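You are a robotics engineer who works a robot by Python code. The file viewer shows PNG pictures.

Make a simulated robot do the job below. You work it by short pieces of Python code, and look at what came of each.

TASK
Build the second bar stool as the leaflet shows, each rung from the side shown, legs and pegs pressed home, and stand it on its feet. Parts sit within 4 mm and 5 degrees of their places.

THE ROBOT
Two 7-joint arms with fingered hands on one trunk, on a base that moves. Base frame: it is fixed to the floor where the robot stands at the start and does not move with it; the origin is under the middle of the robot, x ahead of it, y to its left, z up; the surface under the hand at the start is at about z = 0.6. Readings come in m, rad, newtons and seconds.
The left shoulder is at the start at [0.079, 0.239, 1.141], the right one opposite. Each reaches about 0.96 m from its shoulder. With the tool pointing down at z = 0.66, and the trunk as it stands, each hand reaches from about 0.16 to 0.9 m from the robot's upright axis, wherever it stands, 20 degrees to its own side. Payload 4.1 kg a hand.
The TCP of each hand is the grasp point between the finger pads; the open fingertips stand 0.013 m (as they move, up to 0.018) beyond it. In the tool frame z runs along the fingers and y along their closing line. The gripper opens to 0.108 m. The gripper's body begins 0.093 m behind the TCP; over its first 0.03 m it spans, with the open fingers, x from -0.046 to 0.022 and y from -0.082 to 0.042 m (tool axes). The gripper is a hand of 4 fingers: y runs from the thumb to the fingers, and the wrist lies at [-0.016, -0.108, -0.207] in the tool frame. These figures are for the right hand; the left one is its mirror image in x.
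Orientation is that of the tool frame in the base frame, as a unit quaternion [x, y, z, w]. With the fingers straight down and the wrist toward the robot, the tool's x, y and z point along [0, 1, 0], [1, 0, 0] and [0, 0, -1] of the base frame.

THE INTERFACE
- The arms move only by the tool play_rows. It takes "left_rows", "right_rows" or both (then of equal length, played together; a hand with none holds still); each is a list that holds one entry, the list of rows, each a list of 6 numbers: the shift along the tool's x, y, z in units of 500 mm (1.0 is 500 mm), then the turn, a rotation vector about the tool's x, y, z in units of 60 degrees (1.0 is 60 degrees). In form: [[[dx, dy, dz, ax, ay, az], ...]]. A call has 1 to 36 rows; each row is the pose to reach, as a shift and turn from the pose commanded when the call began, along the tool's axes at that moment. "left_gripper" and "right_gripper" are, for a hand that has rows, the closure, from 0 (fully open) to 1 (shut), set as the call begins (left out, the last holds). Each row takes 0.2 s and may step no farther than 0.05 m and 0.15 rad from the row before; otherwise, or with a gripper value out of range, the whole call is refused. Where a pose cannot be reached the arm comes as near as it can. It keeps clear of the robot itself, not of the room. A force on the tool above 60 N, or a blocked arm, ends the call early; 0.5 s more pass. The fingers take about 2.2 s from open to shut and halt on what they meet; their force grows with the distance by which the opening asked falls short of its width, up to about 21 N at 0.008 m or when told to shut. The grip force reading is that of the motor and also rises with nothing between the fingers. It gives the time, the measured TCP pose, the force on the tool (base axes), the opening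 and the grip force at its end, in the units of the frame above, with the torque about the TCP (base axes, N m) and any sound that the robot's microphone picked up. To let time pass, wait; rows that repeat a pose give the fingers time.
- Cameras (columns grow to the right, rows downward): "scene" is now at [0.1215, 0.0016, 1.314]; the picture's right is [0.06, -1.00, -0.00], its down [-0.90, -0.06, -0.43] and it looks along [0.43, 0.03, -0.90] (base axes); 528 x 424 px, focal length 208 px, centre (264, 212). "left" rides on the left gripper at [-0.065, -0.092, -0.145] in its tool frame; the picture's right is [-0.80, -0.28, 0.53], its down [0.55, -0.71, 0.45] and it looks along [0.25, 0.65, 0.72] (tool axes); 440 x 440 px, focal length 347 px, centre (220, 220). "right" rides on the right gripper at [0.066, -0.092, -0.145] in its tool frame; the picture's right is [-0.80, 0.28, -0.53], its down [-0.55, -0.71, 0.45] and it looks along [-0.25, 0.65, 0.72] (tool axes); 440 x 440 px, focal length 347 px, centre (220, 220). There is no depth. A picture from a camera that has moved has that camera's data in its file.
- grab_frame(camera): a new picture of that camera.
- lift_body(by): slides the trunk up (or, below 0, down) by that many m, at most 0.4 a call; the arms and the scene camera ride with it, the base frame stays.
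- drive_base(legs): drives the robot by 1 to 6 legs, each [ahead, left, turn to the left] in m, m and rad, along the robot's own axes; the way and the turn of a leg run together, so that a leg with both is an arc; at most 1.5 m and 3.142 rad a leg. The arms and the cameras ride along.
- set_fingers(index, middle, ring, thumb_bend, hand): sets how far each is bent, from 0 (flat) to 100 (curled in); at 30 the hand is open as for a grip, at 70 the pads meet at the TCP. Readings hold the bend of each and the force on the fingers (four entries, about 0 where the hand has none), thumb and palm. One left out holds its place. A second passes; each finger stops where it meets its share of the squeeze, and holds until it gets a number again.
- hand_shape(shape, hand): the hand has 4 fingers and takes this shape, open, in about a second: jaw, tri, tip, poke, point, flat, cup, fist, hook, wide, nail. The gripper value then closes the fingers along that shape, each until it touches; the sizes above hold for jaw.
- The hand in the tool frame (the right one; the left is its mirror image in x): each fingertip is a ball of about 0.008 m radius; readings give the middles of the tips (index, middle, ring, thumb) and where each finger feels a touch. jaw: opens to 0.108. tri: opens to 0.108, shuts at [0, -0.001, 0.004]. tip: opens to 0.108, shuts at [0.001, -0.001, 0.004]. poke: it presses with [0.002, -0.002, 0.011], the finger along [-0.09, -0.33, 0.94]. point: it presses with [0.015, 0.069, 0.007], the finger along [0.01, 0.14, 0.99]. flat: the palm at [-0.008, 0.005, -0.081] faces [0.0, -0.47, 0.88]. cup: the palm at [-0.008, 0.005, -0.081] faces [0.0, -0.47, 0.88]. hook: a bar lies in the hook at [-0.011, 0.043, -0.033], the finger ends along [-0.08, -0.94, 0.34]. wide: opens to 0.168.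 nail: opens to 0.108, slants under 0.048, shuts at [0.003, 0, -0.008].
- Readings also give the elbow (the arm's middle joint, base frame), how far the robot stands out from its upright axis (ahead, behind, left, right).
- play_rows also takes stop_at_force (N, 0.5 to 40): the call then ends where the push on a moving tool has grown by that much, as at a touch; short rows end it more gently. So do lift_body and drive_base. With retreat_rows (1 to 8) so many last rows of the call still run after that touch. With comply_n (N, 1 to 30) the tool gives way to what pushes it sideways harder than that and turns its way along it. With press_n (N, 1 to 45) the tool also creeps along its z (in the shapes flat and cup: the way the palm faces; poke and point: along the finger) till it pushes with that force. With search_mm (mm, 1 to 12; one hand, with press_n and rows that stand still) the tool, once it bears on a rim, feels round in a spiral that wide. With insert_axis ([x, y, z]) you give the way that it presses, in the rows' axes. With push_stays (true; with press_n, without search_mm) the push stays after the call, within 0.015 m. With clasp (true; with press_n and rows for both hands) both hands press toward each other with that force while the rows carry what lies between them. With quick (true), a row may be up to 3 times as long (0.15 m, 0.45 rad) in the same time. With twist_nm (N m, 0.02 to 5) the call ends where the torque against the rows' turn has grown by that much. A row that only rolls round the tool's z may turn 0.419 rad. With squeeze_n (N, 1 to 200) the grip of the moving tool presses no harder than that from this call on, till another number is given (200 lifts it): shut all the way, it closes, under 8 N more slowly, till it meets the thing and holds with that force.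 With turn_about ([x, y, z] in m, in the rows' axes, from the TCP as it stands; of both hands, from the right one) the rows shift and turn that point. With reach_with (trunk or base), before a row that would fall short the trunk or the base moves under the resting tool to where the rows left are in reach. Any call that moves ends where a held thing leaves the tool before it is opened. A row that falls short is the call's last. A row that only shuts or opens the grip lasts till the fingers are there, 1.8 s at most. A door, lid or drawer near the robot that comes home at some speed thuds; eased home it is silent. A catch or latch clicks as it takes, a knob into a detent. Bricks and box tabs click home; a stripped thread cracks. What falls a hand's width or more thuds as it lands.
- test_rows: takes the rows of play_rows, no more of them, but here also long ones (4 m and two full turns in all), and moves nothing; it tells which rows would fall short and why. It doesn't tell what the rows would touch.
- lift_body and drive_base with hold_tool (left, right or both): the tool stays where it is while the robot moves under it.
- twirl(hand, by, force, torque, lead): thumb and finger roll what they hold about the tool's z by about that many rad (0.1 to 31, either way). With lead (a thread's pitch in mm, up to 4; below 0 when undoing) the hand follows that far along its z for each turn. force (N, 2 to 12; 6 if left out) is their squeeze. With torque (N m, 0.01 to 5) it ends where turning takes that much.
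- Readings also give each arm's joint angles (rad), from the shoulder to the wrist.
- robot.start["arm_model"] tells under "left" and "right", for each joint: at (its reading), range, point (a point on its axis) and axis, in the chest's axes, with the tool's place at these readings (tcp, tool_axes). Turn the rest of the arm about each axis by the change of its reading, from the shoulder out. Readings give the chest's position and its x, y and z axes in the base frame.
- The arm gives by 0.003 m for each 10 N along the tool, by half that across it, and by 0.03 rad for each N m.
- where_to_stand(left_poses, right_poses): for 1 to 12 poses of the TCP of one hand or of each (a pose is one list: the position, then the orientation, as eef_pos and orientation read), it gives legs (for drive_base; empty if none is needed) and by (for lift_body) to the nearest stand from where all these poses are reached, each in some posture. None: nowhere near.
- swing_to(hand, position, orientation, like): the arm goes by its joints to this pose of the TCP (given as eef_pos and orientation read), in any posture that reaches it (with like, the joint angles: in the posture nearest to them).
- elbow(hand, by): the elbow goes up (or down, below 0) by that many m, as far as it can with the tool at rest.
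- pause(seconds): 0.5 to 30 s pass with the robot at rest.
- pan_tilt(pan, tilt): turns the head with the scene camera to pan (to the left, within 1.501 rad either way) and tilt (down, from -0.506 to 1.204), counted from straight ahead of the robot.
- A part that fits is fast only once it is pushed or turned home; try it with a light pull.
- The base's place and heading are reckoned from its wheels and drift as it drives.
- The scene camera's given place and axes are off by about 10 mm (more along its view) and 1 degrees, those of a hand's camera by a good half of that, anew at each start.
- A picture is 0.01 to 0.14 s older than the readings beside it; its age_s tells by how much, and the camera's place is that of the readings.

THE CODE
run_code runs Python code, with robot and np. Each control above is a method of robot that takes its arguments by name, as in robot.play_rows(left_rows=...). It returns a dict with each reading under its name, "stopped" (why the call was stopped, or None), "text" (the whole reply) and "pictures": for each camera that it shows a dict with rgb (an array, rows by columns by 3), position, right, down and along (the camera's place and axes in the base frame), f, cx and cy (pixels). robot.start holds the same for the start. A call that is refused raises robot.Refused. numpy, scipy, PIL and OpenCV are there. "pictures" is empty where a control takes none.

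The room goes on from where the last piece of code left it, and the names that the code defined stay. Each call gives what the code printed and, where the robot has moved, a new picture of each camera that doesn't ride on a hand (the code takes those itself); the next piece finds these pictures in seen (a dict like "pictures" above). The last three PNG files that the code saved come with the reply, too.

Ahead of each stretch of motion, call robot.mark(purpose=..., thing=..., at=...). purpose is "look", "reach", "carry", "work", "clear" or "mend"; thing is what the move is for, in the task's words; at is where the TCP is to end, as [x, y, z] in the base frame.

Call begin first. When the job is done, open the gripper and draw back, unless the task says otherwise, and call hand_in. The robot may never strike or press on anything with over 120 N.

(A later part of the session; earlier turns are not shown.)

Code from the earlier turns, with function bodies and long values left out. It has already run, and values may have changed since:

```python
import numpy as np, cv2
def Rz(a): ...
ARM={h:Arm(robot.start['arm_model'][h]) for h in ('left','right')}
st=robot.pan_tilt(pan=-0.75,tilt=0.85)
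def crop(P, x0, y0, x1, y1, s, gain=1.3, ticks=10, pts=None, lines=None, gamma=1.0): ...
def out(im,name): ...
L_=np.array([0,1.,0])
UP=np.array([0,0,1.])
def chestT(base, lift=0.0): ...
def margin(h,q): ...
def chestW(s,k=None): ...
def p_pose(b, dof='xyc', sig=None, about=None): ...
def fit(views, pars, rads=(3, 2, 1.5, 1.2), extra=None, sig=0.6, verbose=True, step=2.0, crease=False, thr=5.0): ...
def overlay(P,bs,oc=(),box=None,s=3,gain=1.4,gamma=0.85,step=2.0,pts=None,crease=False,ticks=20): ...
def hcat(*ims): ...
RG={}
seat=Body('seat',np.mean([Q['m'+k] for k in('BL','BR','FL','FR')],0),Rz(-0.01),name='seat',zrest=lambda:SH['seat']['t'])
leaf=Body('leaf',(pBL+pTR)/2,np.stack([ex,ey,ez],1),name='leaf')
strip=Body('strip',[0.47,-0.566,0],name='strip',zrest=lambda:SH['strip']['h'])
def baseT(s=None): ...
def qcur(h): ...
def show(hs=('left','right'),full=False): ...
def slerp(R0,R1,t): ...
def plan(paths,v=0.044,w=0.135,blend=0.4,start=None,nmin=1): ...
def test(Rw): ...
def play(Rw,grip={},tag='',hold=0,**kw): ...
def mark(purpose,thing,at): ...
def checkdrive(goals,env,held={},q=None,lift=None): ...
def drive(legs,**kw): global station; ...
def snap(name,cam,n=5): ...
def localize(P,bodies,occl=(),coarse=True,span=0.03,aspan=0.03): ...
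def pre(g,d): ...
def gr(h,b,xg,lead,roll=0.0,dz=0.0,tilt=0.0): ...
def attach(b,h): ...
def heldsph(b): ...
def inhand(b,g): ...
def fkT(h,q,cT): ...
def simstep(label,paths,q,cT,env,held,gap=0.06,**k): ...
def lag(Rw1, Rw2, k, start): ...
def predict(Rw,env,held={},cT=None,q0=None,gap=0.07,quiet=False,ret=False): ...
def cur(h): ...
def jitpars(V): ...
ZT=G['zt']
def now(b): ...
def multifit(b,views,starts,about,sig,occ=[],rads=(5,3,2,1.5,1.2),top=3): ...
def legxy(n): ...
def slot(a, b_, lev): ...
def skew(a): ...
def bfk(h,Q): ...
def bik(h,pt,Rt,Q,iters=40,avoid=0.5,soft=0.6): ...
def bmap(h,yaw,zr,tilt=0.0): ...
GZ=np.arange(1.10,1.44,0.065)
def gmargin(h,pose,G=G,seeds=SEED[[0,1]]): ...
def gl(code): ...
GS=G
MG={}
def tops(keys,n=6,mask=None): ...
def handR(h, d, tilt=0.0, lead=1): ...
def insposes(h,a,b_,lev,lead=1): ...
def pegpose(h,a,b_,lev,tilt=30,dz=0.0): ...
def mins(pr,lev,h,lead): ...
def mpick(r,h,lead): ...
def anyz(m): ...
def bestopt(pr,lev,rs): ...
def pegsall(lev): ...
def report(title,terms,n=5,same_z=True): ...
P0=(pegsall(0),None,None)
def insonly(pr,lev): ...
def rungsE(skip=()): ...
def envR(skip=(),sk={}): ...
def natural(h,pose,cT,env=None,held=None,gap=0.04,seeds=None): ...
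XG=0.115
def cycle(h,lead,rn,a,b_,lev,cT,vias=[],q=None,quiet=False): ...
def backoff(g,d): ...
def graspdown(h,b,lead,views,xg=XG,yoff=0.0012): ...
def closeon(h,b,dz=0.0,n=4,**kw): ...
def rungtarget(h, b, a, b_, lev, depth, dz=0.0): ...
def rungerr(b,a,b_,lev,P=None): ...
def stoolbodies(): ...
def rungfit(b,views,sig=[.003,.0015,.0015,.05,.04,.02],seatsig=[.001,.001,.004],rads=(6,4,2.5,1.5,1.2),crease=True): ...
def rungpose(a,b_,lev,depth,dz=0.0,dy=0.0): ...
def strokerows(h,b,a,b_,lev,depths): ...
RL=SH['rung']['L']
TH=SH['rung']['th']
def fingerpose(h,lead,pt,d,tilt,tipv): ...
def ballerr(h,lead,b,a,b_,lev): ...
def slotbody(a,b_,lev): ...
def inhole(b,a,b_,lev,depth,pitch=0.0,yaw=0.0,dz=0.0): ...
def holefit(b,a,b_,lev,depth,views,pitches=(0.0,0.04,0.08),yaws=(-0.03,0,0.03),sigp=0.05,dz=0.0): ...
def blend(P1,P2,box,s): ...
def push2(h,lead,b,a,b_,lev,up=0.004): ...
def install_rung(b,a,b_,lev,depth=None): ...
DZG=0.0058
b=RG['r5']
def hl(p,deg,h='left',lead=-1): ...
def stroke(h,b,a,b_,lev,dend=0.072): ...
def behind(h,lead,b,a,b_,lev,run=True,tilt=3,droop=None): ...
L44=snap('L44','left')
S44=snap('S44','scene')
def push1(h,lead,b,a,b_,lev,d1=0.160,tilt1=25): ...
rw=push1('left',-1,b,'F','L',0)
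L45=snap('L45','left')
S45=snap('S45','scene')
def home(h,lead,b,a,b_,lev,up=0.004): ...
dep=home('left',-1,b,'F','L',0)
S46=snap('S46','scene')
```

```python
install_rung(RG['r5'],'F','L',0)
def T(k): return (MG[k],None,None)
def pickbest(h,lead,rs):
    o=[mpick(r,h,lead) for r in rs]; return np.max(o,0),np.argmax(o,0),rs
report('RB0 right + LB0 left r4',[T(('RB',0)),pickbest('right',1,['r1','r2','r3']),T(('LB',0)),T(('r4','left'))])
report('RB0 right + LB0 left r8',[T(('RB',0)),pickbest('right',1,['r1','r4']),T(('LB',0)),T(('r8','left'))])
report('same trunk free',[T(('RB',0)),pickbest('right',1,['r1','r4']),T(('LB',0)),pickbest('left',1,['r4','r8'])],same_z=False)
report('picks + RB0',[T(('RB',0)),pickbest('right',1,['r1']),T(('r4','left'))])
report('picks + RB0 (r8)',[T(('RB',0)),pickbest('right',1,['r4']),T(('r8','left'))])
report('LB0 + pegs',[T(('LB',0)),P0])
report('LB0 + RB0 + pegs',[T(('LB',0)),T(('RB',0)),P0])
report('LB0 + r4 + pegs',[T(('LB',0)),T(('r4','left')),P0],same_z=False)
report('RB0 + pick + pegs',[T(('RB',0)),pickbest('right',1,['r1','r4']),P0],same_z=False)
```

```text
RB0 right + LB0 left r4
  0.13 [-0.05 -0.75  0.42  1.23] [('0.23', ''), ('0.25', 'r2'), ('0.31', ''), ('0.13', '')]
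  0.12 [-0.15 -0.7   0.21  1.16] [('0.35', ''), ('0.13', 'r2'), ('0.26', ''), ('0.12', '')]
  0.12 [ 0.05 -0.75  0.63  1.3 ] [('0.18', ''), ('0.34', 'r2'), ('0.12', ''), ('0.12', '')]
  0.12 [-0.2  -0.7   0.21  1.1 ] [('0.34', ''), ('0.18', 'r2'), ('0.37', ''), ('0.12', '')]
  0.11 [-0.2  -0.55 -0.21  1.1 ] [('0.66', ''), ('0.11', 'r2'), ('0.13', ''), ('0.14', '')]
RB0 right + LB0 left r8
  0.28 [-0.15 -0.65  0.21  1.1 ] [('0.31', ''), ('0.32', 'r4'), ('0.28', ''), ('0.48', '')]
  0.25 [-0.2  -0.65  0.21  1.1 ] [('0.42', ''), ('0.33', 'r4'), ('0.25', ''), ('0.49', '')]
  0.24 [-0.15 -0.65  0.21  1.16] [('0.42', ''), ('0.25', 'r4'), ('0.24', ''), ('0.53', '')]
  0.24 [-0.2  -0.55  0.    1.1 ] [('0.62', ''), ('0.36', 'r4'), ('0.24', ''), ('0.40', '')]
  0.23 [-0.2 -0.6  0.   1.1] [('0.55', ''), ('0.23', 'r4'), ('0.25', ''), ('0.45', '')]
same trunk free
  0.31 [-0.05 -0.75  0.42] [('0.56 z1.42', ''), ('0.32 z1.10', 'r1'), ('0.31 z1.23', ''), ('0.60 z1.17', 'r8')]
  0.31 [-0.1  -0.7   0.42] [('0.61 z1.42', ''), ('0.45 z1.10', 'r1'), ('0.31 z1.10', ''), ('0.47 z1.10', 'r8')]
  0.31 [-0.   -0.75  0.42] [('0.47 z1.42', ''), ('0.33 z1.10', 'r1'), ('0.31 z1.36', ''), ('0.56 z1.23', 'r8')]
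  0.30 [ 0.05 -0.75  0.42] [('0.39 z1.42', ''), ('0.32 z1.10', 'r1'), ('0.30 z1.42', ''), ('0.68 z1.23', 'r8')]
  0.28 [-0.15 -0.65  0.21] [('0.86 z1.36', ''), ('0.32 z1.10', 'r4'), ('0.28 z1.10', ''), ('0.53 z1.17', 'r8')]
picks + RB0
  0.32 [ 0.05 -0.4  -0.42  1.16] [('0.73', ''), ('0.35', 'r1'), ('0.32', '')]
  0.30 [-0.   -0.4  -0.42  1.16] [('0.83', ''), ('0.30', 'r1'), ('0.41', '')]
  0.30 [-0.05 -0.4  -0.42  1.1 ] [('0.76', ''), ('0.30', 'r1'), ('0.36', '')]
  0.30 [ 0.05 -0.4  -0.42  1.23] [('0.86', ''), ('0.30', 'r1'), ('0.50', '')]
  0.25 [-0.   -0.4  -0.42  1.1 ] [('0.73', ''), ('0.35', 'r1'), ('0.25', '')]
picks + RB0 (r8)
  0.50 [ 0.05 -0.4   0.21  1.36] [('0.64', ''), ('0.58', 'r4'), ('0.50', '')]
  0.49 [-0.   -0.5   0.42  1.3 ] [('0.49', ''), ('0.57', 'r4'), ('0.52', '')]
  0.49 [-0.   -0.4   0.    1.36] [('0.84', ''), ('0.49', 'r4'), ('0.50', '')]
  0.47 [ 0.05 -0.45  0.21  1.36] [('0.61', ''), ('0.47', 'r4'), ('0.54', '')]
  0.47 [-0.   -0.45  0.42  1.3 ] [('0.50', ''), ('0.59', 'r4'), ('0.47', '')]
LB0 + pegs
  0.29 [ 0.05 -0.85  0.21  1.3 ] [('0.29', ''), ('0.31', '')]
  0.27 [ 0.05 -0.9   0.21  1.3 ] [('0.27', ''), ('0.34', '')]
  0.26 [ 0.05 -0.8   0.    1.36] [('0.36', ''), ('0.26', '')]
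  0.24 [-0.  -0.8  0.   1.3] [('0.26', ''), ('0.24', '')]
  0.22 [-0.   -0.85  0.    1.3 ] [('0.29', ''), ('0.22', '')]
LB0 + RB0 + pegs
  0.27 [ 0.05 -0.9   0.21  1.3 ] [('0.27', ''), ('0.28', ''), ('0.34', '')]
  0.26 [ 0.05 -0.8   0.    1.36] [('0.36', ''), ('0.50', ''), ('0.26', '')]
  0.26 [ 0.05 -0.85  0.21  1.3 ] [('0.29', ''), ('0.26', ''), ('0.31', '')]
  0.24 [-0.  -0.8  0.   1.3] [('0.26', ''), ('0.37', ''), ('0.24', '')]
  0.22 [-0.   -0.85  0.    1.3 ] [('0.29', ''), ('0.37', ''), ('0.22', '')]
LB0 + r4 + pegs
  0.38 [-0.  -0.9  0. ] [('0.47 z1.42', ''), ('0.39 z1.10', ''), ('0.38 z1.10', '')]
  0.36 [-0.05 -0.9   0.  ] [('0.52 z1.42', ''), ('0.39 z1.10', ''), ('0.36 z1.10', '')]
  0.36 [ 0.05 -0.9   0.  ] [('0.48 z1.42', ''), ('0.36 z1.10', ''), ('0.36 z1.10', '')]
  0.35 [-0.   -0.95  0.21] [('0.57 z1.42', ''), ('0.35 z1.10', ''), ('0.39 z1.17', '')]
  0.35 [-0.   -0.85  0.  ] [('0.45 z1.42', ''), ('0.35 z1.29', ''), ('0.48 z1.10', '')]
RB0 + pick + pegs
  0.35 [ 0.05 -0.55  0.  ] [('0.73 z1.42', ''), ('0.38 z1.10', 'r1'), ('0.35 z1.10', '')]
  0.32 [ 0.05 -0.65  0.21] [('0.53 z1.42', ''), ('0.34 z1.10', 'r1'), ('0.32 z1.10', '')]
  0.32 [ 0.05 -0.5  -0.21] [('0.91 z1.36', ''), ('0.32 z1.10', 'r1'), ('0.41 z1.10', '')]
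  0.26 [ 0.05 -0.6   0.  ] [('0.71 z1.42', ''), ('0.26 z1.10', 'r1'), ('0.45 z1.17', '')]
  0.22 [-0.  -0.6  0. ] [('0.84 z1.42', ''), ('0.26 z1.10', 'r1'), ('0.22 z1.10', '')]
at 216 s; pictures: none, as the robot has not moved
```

```python
report('RB0 r1 + r8',[T(('RB',0)),T(('r1','right')),T(('r8','left'))],n=10)
m=np.min([MG[('RB',0)],MG[('r1','right')],MG[('r8','left')]],0)
for z in GZ[2:5]:
    k=np.where((abs(GS[:,3]-z)<1e-3)&(GS[:,1]<-0.47))[0]; i=k[np.argsort(-m[k])[:3]]; print(GS[i].round(2),m[i].round(2))
def hr(p,deg,lead=1): return hl(p,deg,'right',lead)
for base,z in (((0.0,-0.52,0.35),1.30),((-0.03,-0.5,0.25),1.28),((-0.05,-0.5,0.3),1.23)):
    print('=====',base,z); cT=chestT(base,z-1.1388)
    cycle('right',1,'r1','R','B',0,cT,vias=[hr((0.42,-0.52,0.74),88),hr((0.31,-0.80,0.78),85),hr((0.32,-1.08,0.79),65)])
    g8=gr('left',RG['r8'],XG,1,dz=DZG); q8=natural('left',g8,cT); print('r8',q8.round(2),margin('left',q8))
```

```text
RB0 r1 + r8
  0.50 [ 0.05 -0.4   0.21  1.36] [('0.64', ''), ('0.58', ''), ('0.50', '')]
  0.49 [-0.   -0.5   0.42  1.3 ] [('0.49', ''), ('0.66', ''), ('0.52', '')]
  0.49 [-0.   -0.55  0.42  1.3 ] [('0.49', ''), ('0.55', ''), ('0.54', '')]
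  0.47 [-0.   -0.45  0.42  1.3 ] [('0.50', ''), ('0.76', ''), ('0.47', '')]
  0.46 [-0.05 -0.55  0.42  1.23] [('0.49', ''), ('0.65', ''), ('0.46', '')]
  0.46 [ 0.05 -0.45  0.21  1.36] [('0.61', ''), ('0.46', ''), ('0.54', '')]
  0.46 [-0.05 -0.45  0.21  1.3 ] [('0.79', ''), ('0.56', ''), ('0.46', '')]
  0.45 [ 0.05 -0.55  0.42  1.3 ] [('0.45', ''), ('0.54', ''), ('0.51', '')]
  0.45 [ 0.05 -0.5   0.42  1.3 ] [('0.46', ''), ('0.65', ''), ('0.45', '')]
  0.44 [-0.   -0.55  0.21  1.23] [('0.44', ''), ('0.45', ''), ('0.45', '')]
[[-0.05 -0.55  0.42  1.23]
 [-0.   -0.55  0.21  1.23]
 [-0.05 -0.55  0.21  1.23]] [0.46 0.44 0.44]
[[-0.   -0.5   0.42  1.3 ]
 [-0.   -0.55  0.42  1.3 ]
 [ 0.05 -0.55  0.42  1.3 ]] [0.49 0.49 0.45]
[[ 0.05 -0.5   0.42  1.36]
 [ 0.05 -0.55  0.42  1.36]
 [ 0.05 -0.5   0.21  1.36]] [0.4  0.33 0.29]
===== (0.0, -0.52, 0.35) 1.3
down  right rows 3 err 0.000/0.00 margin 0.55 qend [ 0.49  0.15 -1.36  1.06 -0.15 -1.11  1.82] leaf:fing@2=0.033 r2:fing@2=0.009 r3:fing@2=0.051
carry  right rows 24 err 0.000/0.00 margin 0.02 qend [-0.65  1.57 -0.68  1.72 -0.22 -0.61  2.65] leaf:held@0=0.029 FL:elb@5=0.025 FR:held@23=0.006 FR0:held@23=0.024 FL0:held@18=0.019 pegs:held@3=0.046 r2:fing@0=0.019 body:wr@8=0.026
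in  right rows 5 err 0.000/0.00 margin 0.41 qend [-0.3   1.5  -0.8   1.84  0.09 -0.85  2.33] FL:wr@4=0.026 FR:palm@4=0.005 FR0:fing@4=0.021
back  right rows 7 err 0.000/0.00 margin 0.10 qend [-0.98  1.14 -0.09  1.57 -0.58 -0.25  2.63] FL:wr@0=0.026 FR:palm@0=0.005 FR0:fing@0=0.021
push  right rows 6 err 0.000/0.00 margin 0.19 qend [-0.61  1.34 -0.47  1.79 -0.22 -0.64  2.5 ] FL:cam@5=0.026 FR:fing@5=0.011 FR0:fing@5=0.026
r8 [ 0.58  0.36 -1.4   1.14  0.3  -1.47  2.47] 0.5297399835133549
===== (-0.03, -0.5, 0.25) 1.28
down  right rows 3 err 0.000/0.00 margin 0.53 qend [ 0.56  0.13 -1.37  1.05 -0.09 -1.07  1.73] leaf:fing@2=0.033 r2:fing@2=0.009 r3:fing@2=0.051
carry  right rows 24 err 0.000/0.00 margin 0.09 qend [-0.25  1.64 -0.97  1.71 -0.05 -0.57  2.5 ] leaf:held@0=0.029 FL:held@17=0.029 FR:held@23=0.006 FR0:held@23=0.024 FL0:held@18=0.019 pegs:held@3=0.046 r2:fing@0=0.019 body:wr@8=0.048
in  right rows 5 err 0.000/0.00 margin 0.55 qend [ 0.06  1.52 -1.04  1.79  0.23 -0.83  2.2 ] FL:wr@4=0.025 FR:palm@4=0.005 FR0:fing@4=0.021
back  right rows 7 err 0.000/0.00 margin 0.13 qend [-0.8   1.35 -0.26  1.55 -0.46 -0.26  2.66] FL:wr@0=0.025 FR:palm@0=0.005 FR0:fing@0=0.021
push  right rows 6 err 0.000/0.00 margin 0.38 qend [-0.3   1.44 -0.69  1.76 -0.07 -0.62  2.43] FL:cam@5=0.026 FR:fing@5=0.011 FR0:fing@5=0.026
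r8 [ 0.28  0.06 -0.52  1.04 -0.42 -1.47  1.97] 0.46041463766383306
===== (-0.05, -0.5, 0.3) 1.23
down  right rows 3 err 0.000/0.00 margin 0.65 qend [ 0.59  0.25 -1.33  1.27 -0.02 -1.21  1.69] leaf:fing@2=0.033 r2:fing@2=0.009 r3:fing@2=0.051
carry  right rows 24 err 0.003/0.01 margin 0.00 qend [-0.61  1.74 -0.6   1.77  0.02 -0.54  2.49] leaf:held@0=0.029 FL:held@17=0.029 FR:held@23=0.006 FR0:held@23=0.024 FL0:held@18=0.019 pegs:held@3=0.046 r2:fing@0=0.019 body:wr@8=0.055
in  right rows 5 err 0.000/0.00 margin 0.57 qend [-0.18  1.6  -0.72  1.87  0.35 -0.85  2.1 ] FL:wr@4=0.024 FR:palm@4=0.005 FR0:fing@4=0.021
back  right rows 7 err 0.000/0.00 margin 0.02 qend [-1.01  1.39 -0.05  1.65 -0.31 -0.27  2.56] FL:wr@0=0.024 FR:palm@0=0.005 FR0:fing@0=0.021
push  right rows 6 err 0.000/0.00 margin 0.17 qend [-0.48  1.56 -0.51  1.84  0.01 -0.61  2.46] FL:cam@5=0.026 FR:fing@5=0.011 FR0:fing@5=0.026
r8 [ 0.34  0.04 -0.54  1.11 -0.41 -1.57  1.9 ] 0.4329623087599601
at 216 s; pictures: none, as the robot has not moved
```

```python
def insposes(h,a,b_,lev,lead=1):
    e,d=slot(a,b_,lev); R=handR(h,d,0,lead); Rp=handR(h,d,np.radians(25),lead); y=R[:,1]; k=0 if lead>0 else 0.027; f=0.017 if lead>0 else 0.036
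    dep=0.1355-0.035-k
    return [(e-d*0.15+UP*DZG,R),(e-d*(0.035+k)+UP*DZG,R),(e-d*(RL+TH-dep+f+0.007)-y*0.03-UP*0.01,R),(e-d*(RL+TH-0.16+f)-y*0.03,Rp),(e-d*(TH+f-0.002)-y*0.03+UP*0.005,Rp)]
def insim(h,lead,a,b_,lev,cT,q=None,quiet=True):
    ps=insposes(h,a,b_,lev,lead); E=envR(); o='left' if h=='right' else 'right'
    if q is None: q=natural(h,ps[0],cT,E)
    q={h:q,o:np.array([0.0,0.6,0,1.2,0.3,-1.0,0.5])}; q0=q[h]
    Rw=plan({h:ps[1:]},start={h:ps[0]},blend=0.05); q,W=predict(Rw,E,{},cT,q,0.04,True,True); w=W[h]
    print('  ',h,a+b_,lev,'err %.3f margin %.2f'%(w['err'],w['margin']),'q0',q0.round(2),' '.join('%s:%s=%.3f'%(k,v[1],v[0]) for k,v in w['worst'].items() if v[0]<0.04 and v[1] not in('fing','palm')))
    return q0
for base in ((-0.02,-0.80,0),(-0.06,-0.85,0),(-0.1,-0.85,0)):
    for z in (1.30,1.36,1.42):
        print(base,z); cT=chestT(base,z-1.1388); insim('left',1,'L','B',0,cT); insim('right',1,'R','B',0,cT)
m=np.min([MG[('r1','right')],MG[('r8','left')]],0)
for z in GZ[2:4]:
  for v_ in (-0.7,-0.65,-0.6,-0.55):
    k=np.where((abs(GS[:,3]-z)<1e-3)&(abs(GS[:,1]-v_)<1e-3)&(GS[:,0]<0.01))[0]; i=k[np.argsort(-m[k])[:2]]; print(GS[i].round(2).tolist(),m[i].round(2))
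```

```text
(-0.02, -0.8, 0) 1.3
   left LB 0 err 0.000 margin 0.13 q0 [ 0.96  0.75 -1.83  2.22  0.46 -1.83  2.72] FL:cam=0.028
   right RB 0 err 0.000 margin 0.42 q0 [-0.13  0.15 -0.26  1.96 -0.42 -1.44  0.99] FL:wr=-0.017 body:elb=0.012
(-0.02, -0.8, 0) 1.36
   left LB 0 err 0.000 margin 0.35 q0 [-0.1   0.05 -0.59  1.83 -0.64 -1.58  1.33] FL:wr=0.009 body:elb=0.001
   right RB 0 err 0.000 margin 0.41 q0 [ 0.45  0.95 -1.44  1.92  0.05 -1.42  2.24] FL:cam=0.028
(-0.02, -0.8, 0) 1.42
   left LB 0 err 0.000 margin 0.39 q0 [-0.08  0.11 -0.65  1.67 -0.6  -1.47  1.49] FL:wr=0.020 body:elb=0.015
   right RB 0 err 0.000 margin 0.64 q0 [ 0.13  0.7  -1.01  1.68 -0.16 -1.3   1.9 ] FL:cam=0.028
(-0.06, -0.85, 0) 1.3
   left LB 0 err 0.000 margin 0.34 q0 [-0.01  0.01 -0.4   1.93 -0.6  -1.64  1.09] FL:wr=-0.007 body:elb=0.006
   right RB 0 err 0.000 margin 0.41 q0 [-0.01  0.12 -0.35  1.85 -0.46 -1.5   1.08] FL:wr=-0.009 body:elb=0.017
(-0.06, -0.85, 0) 1.36
   left LB 0 err 0.000 margin 0.40 q0 [-0.03  0.09 -0.47  1.79 -0.55 -1.53  1.26] FL:wr=0.004 body:elb=0.022
   right RB 0 err 0.000 margin 0.42 q0 [-0.03  0.14 -0.38  1.69 -0.47 -1.34  1.19] FL:wr=-0.002 body:elb=0.021
(-0.06, -0.85, 0) 1.42
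   left LB 0 err 0.000 margin 0.42 q0 [-0.03  0.13 -0.51  1.62 -0.54 -1.39  1.39] FL:wr=0.013 body:elb=0.027
   right RB 0 err 0.000 margin 0.63 q0 [ 0.25  0.6  -1.07  1.59 -0.12 -1.36  1.91] FL:cam=0.028
(-0.1, -0.85, 0) 1.3
   left LB 0 err 0.000 margin 0.27 q0 [ 1.01  0.86 -1.78  2.06  0.49 -1.61  2.54] FL:cam=0.028
   right RB 0 err 0.000 margin 0.41 q0 [ 0.08  0.12 -0.33  1.74 -0.43 -1.48  1.09] FL:wr=-0.008 body:elb=0.021
(-0.1, -0.85, 0) 1.36
   left LB 0 err 0.000 margin 0.41 q0 [ 0.07  0.1  -0.45  1.69 -0.5  -1.52  1.27] FL:wr=0.005 body:elb=0.024
   right RB 0 err 0.000 margin 0.46 q0 [ 0.62  0.8  -1.46  1.74  0.19 -1.42  2.19] FL:cam=0.028
(-0.1, -0.85, 0) 1.42
   left LB 0 err 0.000 margin 0.42 q0 [ 0.07  0.12 -0.49  1.52 -0.5  -1.38  1.4 ] FL:wr=0.014 body:elb=0.029
   right RB 0 err 0.000 margin 0.67 q0 [ 0.32  0.57 -1.06  1.49 -0.06 -1.32  1.89] FL:cam=0.028
[[-0.0, -0.7, 0.63, 1.23], [-0.0, -0.7, 0.42, 1.23]] [0.37 0.27]
[[-0.0, -0.65, 0.63, 1.23], [-0.0, -0.65, 0.42, 1.23]] [0.48 0.42]
[[-0.0, -0.6, 0.63, 1.23], [-0.05, -0.6, 0.42, 1.23]] [0.55 0.53]
[[-0.0, -0.55, 0.63, 1.23], [-0.05, -0.55, 0.42, 1.23]] [0.48 0.46]
[[-0.3, -0.7, -0.63, 1.3], [-0.3, -0.7, -0.42, 1.3]] [-1. -1.]
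[[-0.0, -0.65, 0.42, 1.3], [-0.0, -0.65, 0.63, 1.3]] [0.14 0.01]
[[-0.0, -0.6, 0.42, 1.3], [-0.05, -0.6, 0.42, 1.3]] [0.41 0.2 ]
[[-0.0, -0.55, 0.42, 1.3], [-0.0, -0.55, 0.21, 1.3]] [0.54 0.35]
at 216 s; pictures: none, as the robot has not moved
```

```python
def cyc2(h,lead,rn,a,b_,lev,cT,vias,q=None,tag=''):
    b=RG[rn]; g=gr(h,b,XG,lead,dz=DZG); E=envR((rn,)); o='left' if h=='right' else 'right'; ps=insposes(h,a,b_,lev,lead)
    if q is None: q=natural(h,pre(g,0.04),cT,E)
    q={h:q,o:np.array([0.0,0.6,0,1.2,0.3,-1.0,0.5])}; hh={h:heldsph(inhand(b,g))}; txt=[]
    for lab,path,held,bl in (('down',[g],{},0.4),('carry',[pre(g,0.06)]+vias+[ps[0]],hh,0.4),('ins',ps[1:],{},0.05)):
        Rw=plan({h:path},start={h:fkT(h,q[h],cT)},blend=bl); q,W=predict(Rw,E,held,cT,q,0.035,True,True); w=W[h]
        txt.append('%s e%.3f m%.2f %s'%(lab,w['err'],w['margin'],' '.join('%s:%s=%.3f'%(k,v[1],v[0]) for k,v in w['worst'].items() if v[0]<0.02 and v[1] not in('fing','palm') and not(v[1]=='held' and v[2]>len(Rw[h])-3))))
    print(tag,' | '.join(txt),q[h].round(2)); return q[h]
vi=[hr((0.43,-0.50,0.69),88),hr((0.325,-0.76,0.69),88),hr((0.325,-1.02,0.70),80),hr((0.39,-1.15,0.78),55)]
for base,z in (((0.0,-0.52,0.2),1.30),((-0.05,-0.5,0.2),1.27),((-0.05,-0.55,0.2),1.23),((-0.05,-0.48,0.1),1.23),((-0.08,-0.48,0.1),1.23),((-0.03,-0.48,0.1),1.30),((0.0,-0.48,0.0),1.30),((-0.05,-0.45,0.0),1.23)):
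    cT=chestT(base,z-1.1388); g8=gr('left',RG['r8'],XG,1,dz=DZG); q8=natural('left',g8,cT)
    cyc2('right',1,'r1','R','B',0,cT,vi,tag=str(base)+str(z)+' r8 m%.2f'%margin('left',q8))
```

```text
(0.0, -0.52, 0.2)1.3 r8 m0.48 down e0.000 m0.44  | carry e0.000 m0.02 FL:elb=-0.018 | ins e0.000 m0.09  [-0.4   1.29 -0.58  1.73 -0.35 -0.51  2.59]
(-0.05, -0.5, 0.2)1.27 r8 m0.46 down e0.000 m0.53  | carry e0.000 m0.05 FL:elb=0.006 | ins e0.000 m0.07  [-0.25  1.39 -0.67  1.69 -0.23 -0.47  2.59]
(-0.05, -0.55, 0.2)1.23 r8 m0.48 down e0.000 m0.47  | carry e0.000 m0.19 FL:elb=-0.023 | ins e0.000 m0.01  [-0.21  1.48 -0.71  1.9  -0.14 -0.64  2.58]
(-0.05, -0.48, 0.1)1.23 r8 m0.41 down e0.000 m0.54  | carry e0.000 m0.19 FL:elb=0.015 | ins e0.000 m0.08  [ 0.04  1.51 -0.94  1.73 -0.14 -0.45  2.59]
(-0.08, -0.48, 0.1)1.23 r8 m0.43 down e0.000 m0.52  | carry e0.000 m0.30  | ins e0.000 m0.09  [ 0.22  1.5  -1.1   1.67 -0.1  -0.43  2.6 ]
(-0.03, -0.48, 0.1)1.3 r8 m0.47 down e0.000 m0.42  | carry e0.000 m0.11  | ins e0.000 m0.10  [-0.05  1.33 -0.86  1.58 -0.29 -0.41  2.6 ]
(0.0, -0.48, 0.0)1.3 r8 m0.49 down e0.000 m0.33  | carry e0.000 m0.18  | ins e0.000 m0.10  [ 0.11  1.33 -1.03  1.62 -0.3  -0.44  2.6 ]
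(-0.05, -0.45, 0.0)1.23 r8 m0.38 down e0.000 m0.50  | carry e0.000 m0.33  | ins e0.000 m0.10  [ 0.39  1.48 -1.26  1.63 -0.13 -0.37  2.61]
at 216 s; pictures: none, as the robot has not moved
```

```python
def relpose(base,x,y,z,R):  # pose given in the base's axes
    Q=Rz(base[2]); return np.r_[np.array(base[:2])+(Q@np.array([x,y,0]))[:2],z],Q@R
def shiftpose(g,b0,b1):     # the pose that g (at stand b1) has while the robot is still at b0
    Q=Rz(b0[2]-b1[2]); return np.r_[np.array(b0[:2])+(Q@np.r_[g[0][:2]-np.array(b1[:2]),0])[:2],g[0][2]],Q@g[1]
def seqP(Pst,Cst,zC):
    q={h:qcur(h) for h in ARM}; cT=chestW(st); b0=baseT(); E=envR(); c=cur('left'); e,d=slot('F','L',0)
    g8=gr('left',RG['r8'],XG,1,dz=DZG); g1=gr('right',RG['r1'],XG,1,dz=DZG)
    tL=shiftpose((g8[0]+[-0.03,0,0.09],g8[1]),b0,Pst); tR=relpose(b0,0.36,-0.16,0.72,handR('right',Rz(0.3)@L_))
    pL=[(c[0]-d*0.06,c[1]),hl((0.29,-0.83,0.76),90),hl((0.34,-0.66,0.72),130),tL]
    Ra=plan({'left':pL}); Rb=plan({'right':[tR]}); Rw=lag(Ra,Rb,max(0,len(Ra['left'])-len(Rb['right'])),{h:cur(h) for h in ARM})
    print('a'); q=predict(Rw,E,{},cT,q,0.044); legs_=checkdrive([Pst],E,{},q); cT=chestT(Pst,cT[0][2]-1.1388)
    q=simstep('c',{'left':[pre(g8,0.035),g8],'right':[pre(g1,0.09),pre(g1,0.035),g1]},q,cT,envR(('r1','r8')),{},gap=0.036)
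    hh={'left':heldsph(inhand(RG['r8'],g8)),'right':heldsph(inhand(RG['r1'],g1))}; E=envR(('r1','r8'))
    lz=zC-cT[0][2]; pl=insposes('left','L','B',0,1)[0]; pr=insposes('right','R','B',0,1)[0]
    t2L=relpose(Pst,0.45,0.30,0.70,handR('left',Rz(0.8)@-L_)); t2R=relpose(Pst,0.33,-0.12,0.70,handR('right',L_))
    q=simstep('lift',{'left':[pre(g8,0.06),t2L],'right':[pre(g1,0.06),t2R]},q,cT,E,hh,gap=0.02)
    global baseT_; return Rw,legs_,q,hh,E
Pst=(-0.05,-0.56,0.35); Cst=(-0.03,-0.81,0.0)
RwA,legsA,qP,hhP,EP=seqP(Pst,Cst,1.40)
```

```text
a
  left rows 20 err 0.000/0.00 margin 0.21 qend [ 0.33  0.19 -0.56  1.47 -0.3  -1.79  1.76] FL:fing@0=0.027 FR0:fing@5=0.035 FL0:fing@0=0.014 pegs:fing@19=0.049 body:wr@6=0.047
  right rows 20 err 0.000/0.00 margin 0.25 qend [ 0.1   0.86 -1.24  2.25 -0.25 -1.15  1.19] body:wr@19=0.042
legs [[0.142, 0.261, 0.222]] left/BL:cam@0.0=0.085 left/pegs:fing@0.1=0.049 left/r1:fing@0.6=0.093 left/r2:fing@0.3=0.074 left/r3:fing@0.4=0.073 left/r4:fing@0.0=0.087 left/r7:fing@1.0=0.073 left/r8:fing@0.9=0.073 right/seat:fing@0.4=0.084 right/FL:fing@0.3=0.039 right/FR0:fing@0.3=0.044 right/FL0:fing@0.2=0.044 right/pegs:fing@0.9=0.063
c
  left rows 11 err 0.000/0.00 margin 0.23 qend [ 0.4   0.09 -0.55  1.05 -0.33 -1.5   1.86] r3:fing@9=0.026 r7:fing@10=0.023 other:wr@8=-0.063
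  right rows 11 err 0.000/0.00 margin 0.29 qend [ 0.54  0.08 -1.12  1.09 -0.14 -1.19  1.57] leaf:fing@10=0.032 FL:elb@3=0.048 pegs:fing@1=0.060 r2:fing@10=0.008 r3:fing@10=0.051 body:wr@0=0.045 other:cam@8=-0.063
lift
  left rows 10 err 0.000/0.00 margin 0.34 qend [-0.1   0.4  -0.55  1.95 -0.35 -1.54  1.39] r3:fing@0=0.034 r4:held@0=0.059 r7:fing@0=0.035 other:fa@1=-0.061
  right rows 10 err 0.000/0.00 margin 0.35 qend [ 0.04  0.64 -1.3   2.16 -0.44 -1.42  1.41] leaf:held@0=0.029 pegs:held@4=0.021 r2:fing@0=0.019 r3:held@3=0.044 r4:held@5=0.052 body:wr@9=-0.010 other:cam@1=-0.061
at 216 s; pictures: none, as the robot has not moved
```

```python
test(RwA)
# first stretch: back off and to the left, where the left camera sees both heads
k=7; mark('clear','second rung',RwA['left'][-1][0])
play(RwA,grip={'left':0.66,'right':0.66},tag='clear r5'); show()
L47=snap('L47','left'); R47=snap('R47','right'); S47=snap('S47','scene',n=6)
V=[(P,stoolbodies(),[]) for P in (R47,S47)]
fit(V,[p_pose(seat,'xyc',sig=[.002,.002,.01])]+jitpars(V),rads=(3,2,1.5,1.2),crease=True)
out(hcat(overlay(R47,stoolbodies(),box=(0,0,440,440),s=1.8,crease=True),overlay(S47,stoolbodies(),box=(235,160,345,270),s=7,gain=1.8,crease=True)),'a.png')
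```

```text
test: every row is in reach
t=220.3 stopped=None base [-0.126 -0.846  0.128] chest z 1.230 | left joints allow a turn about the tool's z of: [2.269, -1.92] | right joints allow a turn about the tool's z of: [1.745, -1.745]
  left p [ 0.4229 -0.5325  0.7006] F [ 0.5 -0.7 -0.7] M [-0.03  0.    0.02] gap 0.0361 grip 0.1 ff [0.1, 0.1, 0.0, 0.1, 0.1, 0.0] q [ 0.36  0.28 -0.68  1.51 -0.17 -1.82  1.87]
  right p [ 0.2483 -0.9598  0.7184] F [ 0.5 -0.3  0.2] M [0.02 0.02 0.  ] gap 0.0384 grip 0.0 ff [0.0, 0.0, 0.0, 0.1, 0.0, 0.0] q [ 0.08  0.85 -1.22  2.26 -0.26 -1.16  1.18]
R47 n=612 med=0.35 | S47 n=1032 med=0.19
   seat:xyc [-0.1 -0.7  2. ] +- [0.5 0.5 1.1]
at 220 s; pictures: scene, a.png
```

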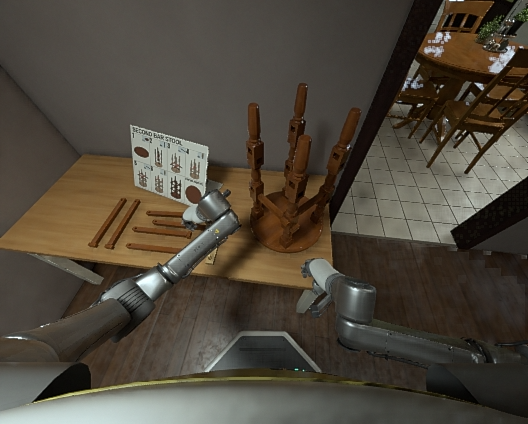

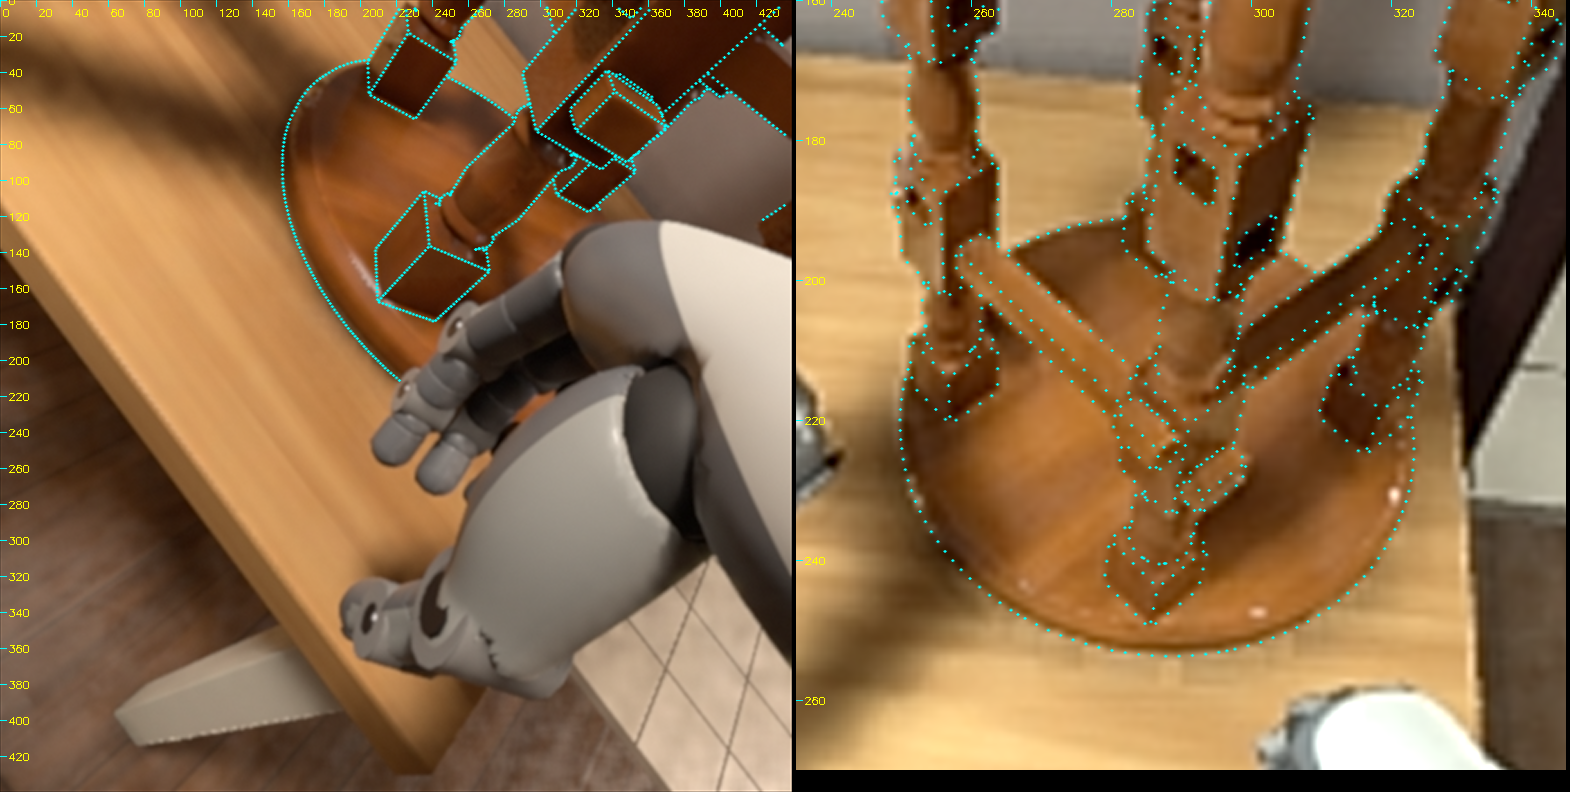

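```python
def depthfit(b,a,b_,lev,views,d0=None):
    ab=inhole(b,a,b_,lev,RL if d0 is None else d0,0,0,-0.0006); V=[(P,[b]+[x for x in stoolbodies() if x is not b and x.kind!='peg'],[]) for P in views]
    fit(V,[p_pose(b,'xyz',sig=[.003,.0005,.0005],about=ab),p_pose(seat,'xyc',sig=[.001,.001,.004])]+jitpars(V),rads=(3,2,1.5,1.2),crease=True)
    return rungerr(b,a,b_,lev)[0]
dep=depthfit(RG['r5'],'F','L',0,[R47,S47]); install_rung(RG['r5'],'F','L',0,min(dep,RL))
out(hcat(crop(R47,285,10,395,120,7,gain=2.2),overlay(R47,stoolbodies(),box=(285,10,395,120),s=7,gain=2.2,crease=True,step=3)),'a.png')
```

```text
R47 n=603 med=0.34 | S47 n=1032 med=0.18
   r5:xyz [-0.5  0.2  0. ] +- [0.4 0.3 0.2]
   seat:xyc [ 0.1  0.  -0. ] +- [0.4 0.5 1.1]
  r5: depth 250.0  tip left 0.2 up -0.6 mm | yaw 0 pitch(up) 0 roll 0 mrad
at 220 s; pictures: a.png
```

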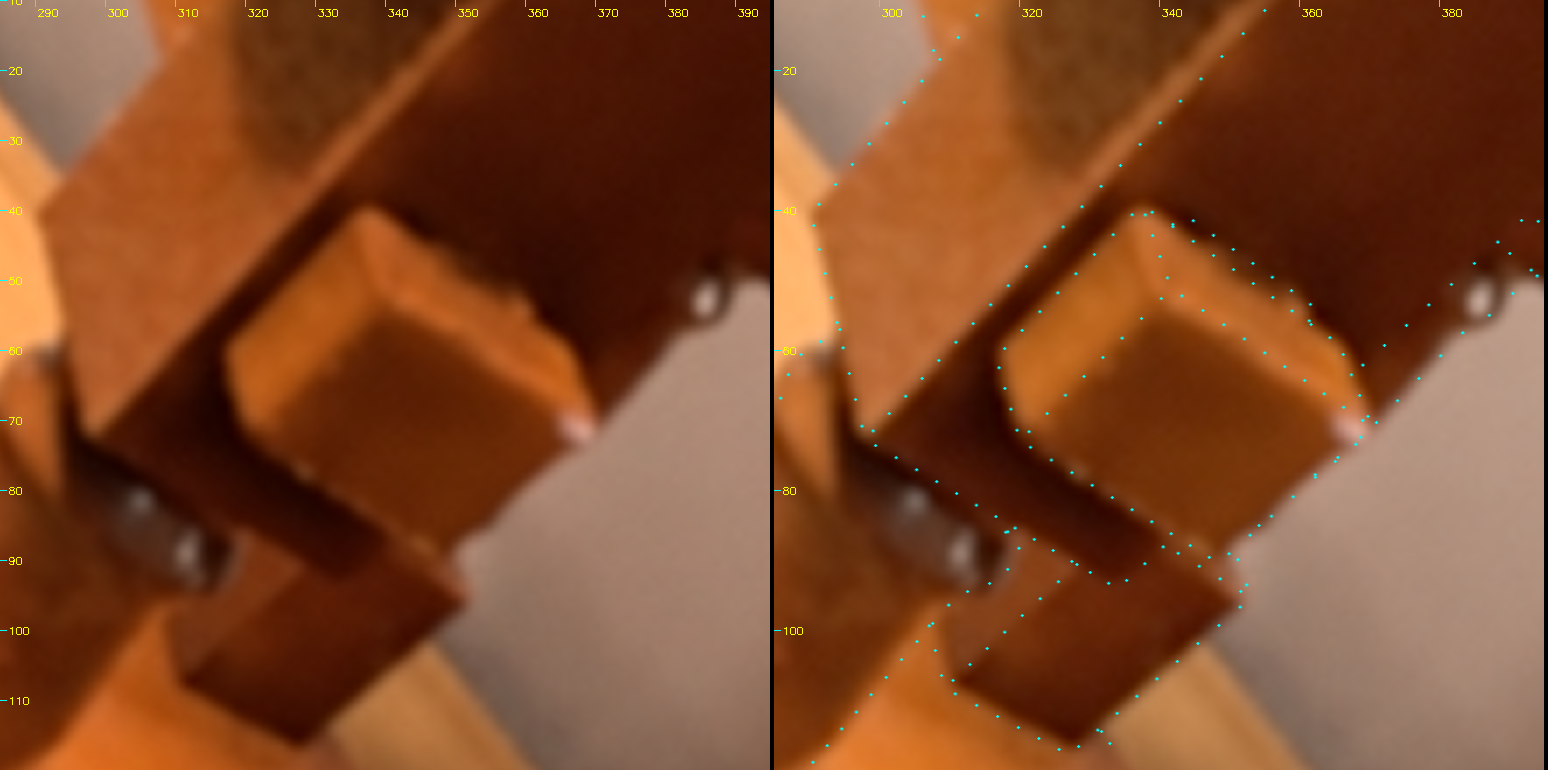

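```python
E=envR(); lg=checkdrive([Pst],E,{})
g8=gr('left',RG['r8'],XG,1,dz=DZG)
mark('reach','rungs r8 and r1',g8[0])
drive(lg); show()
def loose(): return [b for b in RG.values() if b.parent is None]
S48=snap('S48','scene',n=6); localize(S48,loose()+stoolbodies()+[strip],[leaf])
out(overlay(S48,loose()+stoolbodies()+[strip],box=(100,60,528,330),s=3),'a.png'); show()
```

```text
legs [[0.142, 0.26, 0.222]] left/BL:cam@0.0=0.089 left/pegs:fing@0.1=0.048 left/r1:fing@0.6=0.093 left/r2:fing@0.3=0.073 left/r3:fing@0.4=0.071 left/r4:fing@0.0=0.084 left/r7:fing@1.0=0.071 left/r8:fing@0.9=0.071 right/seat:fing@0.4=0.086 right/FL:fing@0.3=0.043 right/FR0:fing@0.3=0.048 right/FL0:fing@0.2=0.048 right/pegs:fing@0.9=0.063
t=222.7 stopped=None base [-0.045 -0.561  0.346] chest z 1.230
  left p [ 0.4201 -0.135   0.7008] F [ 0.6  0.6 -0.3] M [ 0.03 -0.01 -0.02] gap 0.0361 grip 0.1 ff [0.0, 0.0, 0.1, 0.1, 0.1, 0.0] q [ 0.36  0.28 -0.68  1.51 -0.17 -1.82  1.87]
  right p [ 0.3395 -0.5902  0.7183] F [-0.8 -1.   0.8] M [-0.02 -0.   -0.03] gap 0.0384 grip 0.1 ff [0.0, 0.0, 0.0, 0.0, 0.1, 0.0] q [ 0.08  0.85 -1.22  2.26 -0.26 -1.16  1.18]
coarse [14.2159 -0.      0.003   0.005 ]
S48 n=997 med=0.17
   base [ 1.6 -0.9 -1.1] +- [0.1 0.3 0.4]
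base now [-0.0436 -0.5589  0.35  ]
t=222.7 stopped=None base [-0.044 -0.559  0.35 ] chest z 1.230
  left p [ 0.42   -0.131   0.7008] F [ 0.6  0.6 -0.3] M [ 0.03 -0.01 -0.02] gap 0.0361 grip 0.1 ff [0.0, 0.0, 0.1, 0.1, 0.1, 0.0] q [ 0.36  0.28 -0.68  1.51 -0.17 -1.82  1.87]
  right p [ 0.3413 -0.5865  0.7183] F [-0.8 -1.   0.8] M [-0.02 -0.   -0.03] gap 0.0384 grip 0.1 ff [0.0, 0.0, 0.0, 0.0, 0.1, 0.0] q [ 0.08  0.85 -1.22  2.26 -0.26 -1.16  1.18]
at 223 s; pictures: scene, a.png
```

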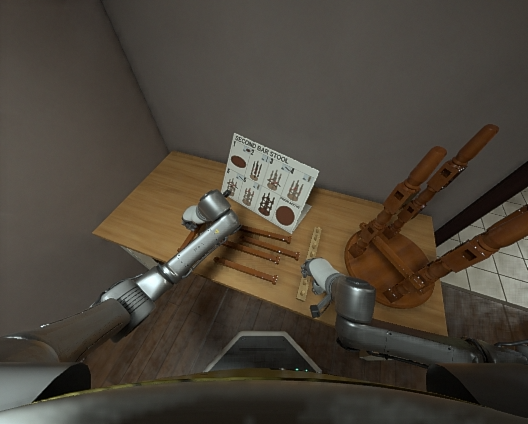

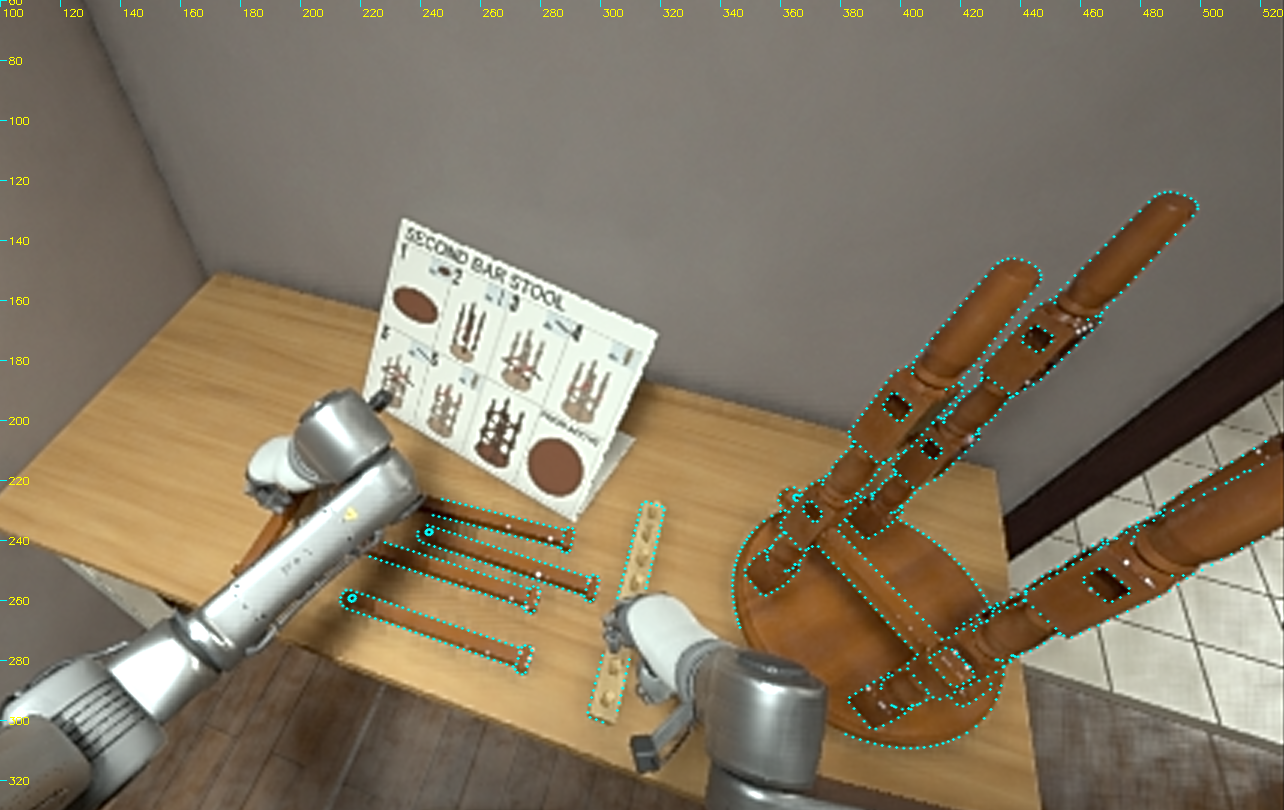

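```python
L48=snap('L48','left'); R48=snap('R48','right')
def graspdown(h,b,lead,views,xg=XG,yoff=0.0012,others=[],ybias=0.0):
    V=[(P,[b]+others,[x for x in loose() if x is not b]+stoolbodies()) for P in views]
    fit(V,[p_pose(x,'xyc',sig=[.003,.003,.02],about=[0.12,0,0]) for x in [b]+others]+jitpars(V),rads=(4,2.5,1.5,1.2))
    g=gr(h,b,xg,lead,dz=DZG); g=(g[0]+g[1][:,1]*(yoff+ybias),g[1]); c=cur(h); hgt=c[0][2]-g[0][2]
    rw=([(c[0]*0.35+g[0]*0.65+UP*hgt*0.3,slerp(c[1],g[1],0.7)),pre(g,0.035)] if hgt>0.05 else [])+[pre(g,0.018),pre(g,0.005),g]
    predict({h:rw},envR((b.name,)),{},gap=0.036)
    mark('reach','rung',g[0]); play({h:rw},tag='down '+b.name); show((h,)); print('  TCP over table %.4f'%(cur(h)[0][2]-ZT),'miss',(cur(h)[0]-g[0]).round(4))
    return g
im1=overlay(L48,loose(),box=(0,0,440,440),s=1.8); im2=overlay(R48,loose()+[strip],box=(0,0,440,440),s=1.8); out(hcat(im1,im2),'a.png')
b=RG['r8']; g=graspdown('left',b,1,[L48],others=[RG['r7']])
```

```text
L48 n=439 med=0.08
   r8:xyc [ 0.9 -0.6  4.2] +- [0.9 0.7 4. ]
   r7:xyc [ 1.  -0.4  2.3] +- [0.8 0.9 4.4]
  left rows 5 err 0.000/0.00 margin 0.28 qend [ 0.43  0.19 -0.73  1.11 -0.17 -1.56  1.97] r3:fing@3=0.027 r7:fing@4=0.023
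t=224.1 stopped=None base [-0.044 -0.559  0.35 ] chest z 1.230 | left joints allow a turn about the tool's z of: [3.142, -1.047]
  left p [ 0.4458 -0.136   0.6143] F [ 0.6 -0.7  1. ] M [-0.01 -0.02 -0.02] gap 0.0361 grip 0.1 ff [0.1, 0.0, 0.0, 0.0, 0.1, 0.0] q [ 0.43  0.19 -0.72  1.12 -0.17 -1.56  1.97]
  TCP over table 0.0148 miss [-0.0013 -0.0005 -0.0007]
at 224 s; pictures: scene, a.png
```

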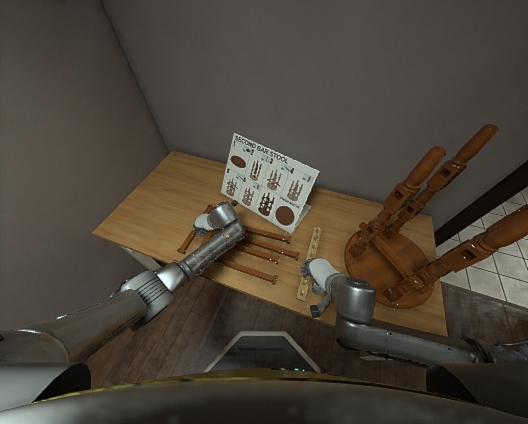

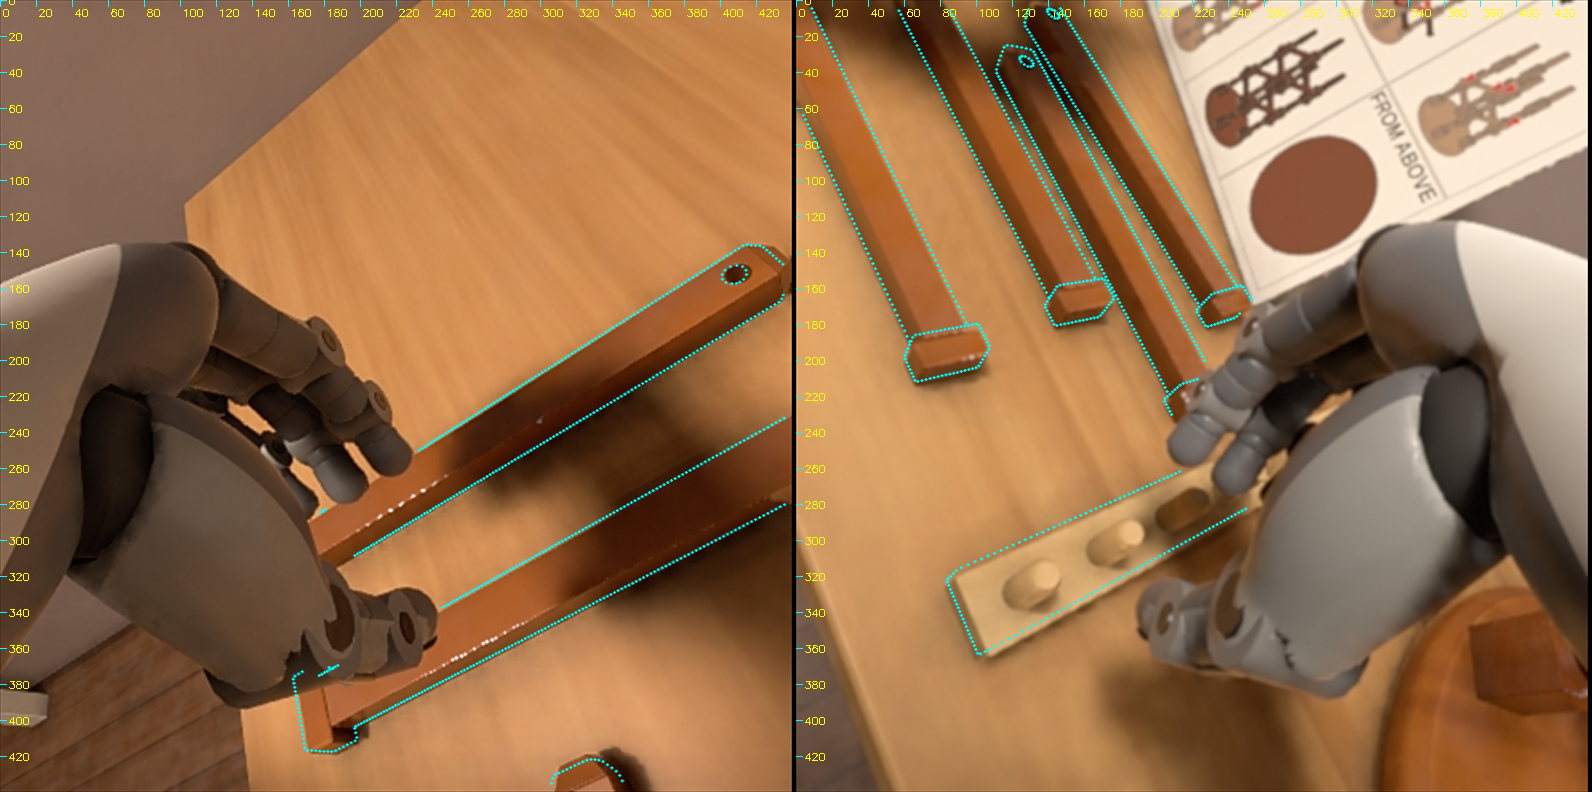

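```python
closeon('left',b,max(0,ZT+0.015-cur('left')[0][2]),n=5)
attach(b,'left'); H={'left':heldsph(b)}; E=envR(); bP=baseT(); c=cur('left')
t2L=relpose(bP,0.46,0.33,0.70,handR('left',Rz(0.8)@-L_)); g1=gr('right',RG['r1'],XG,1,dz=DZG)
Ra=plan({'left':[pre(c,0.06),t2L]},w=0.11); Rb=plan({'right':[(np.array([0.47,-0.42,0.70]),slerp(cur('right')[1],g1[1],0.7)),pre(g1,0.04)]})
Rw=lag(Ra,Rb,3,{h:cur(h) for h in ARM}); predict(Rw,E,H,gap=0.036); test(Rw)
```

```text
t=226.6 stopped=None base [-0.044 -0.559  0.35 ] chest z 1.230 | left_mean force: [0.05, 0.01, 0.02] | left_touch: [[-0.0093, 0.008, 0.0037], [0.0101, 0.0072, 0.0041], [0.0267, 0.006, 0.0001], [0.001, -0.0119, 0.0025]] | right_mean force: [0.12, 0.02, 0.06] | left joints allow a turn about the tool's z of: [3.142, -1.047]
  left p [ 0.4468 -0.1373  0.6139] F [-0.6  0.6 -0.1] M [ 0.01 -0.02  0.02] gap 0.0137 grip 21.0 ff [11.1, 5.3, 3.1, 0.0, 19.6, 0.1] q [ 0.43  0.2  -0.74  1.13 -0.16 -1.56  1.98]
     tips [[-0.0082, 0.0137, 0.004], [0.01, 0.0132, 0.0037], [0.0284, 0.0118, -0.0001], [-0.0007, -0.0177, 0.0038]] bend [66.0, 67.0, 68.0, 62.0]
  left rows 12 err 0.000/0.00 margin 0.28 qend [-0.01  0.62 -0.69  1.97 -0.19 -1.55  1.6 ] r3:fing@0=0.026 r4:held@0=0.058 r7:fing@0=0.029
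  right rows 12 err 0.000/0.00 margin 0.26 qend [ 0.52  0.11 -1.06  1.26 -0.15 -1.31  1.49] leaf:fing@11=0.051 FL:elb@6=0.054 pegs:fing@4=0.056 r1:fing@11=0.027 r2:fing@11=0.029 r3:fing@9=0.058 body:wr@0=0.038
  test: every row is in reach
at 227 s; pictures: scene
```

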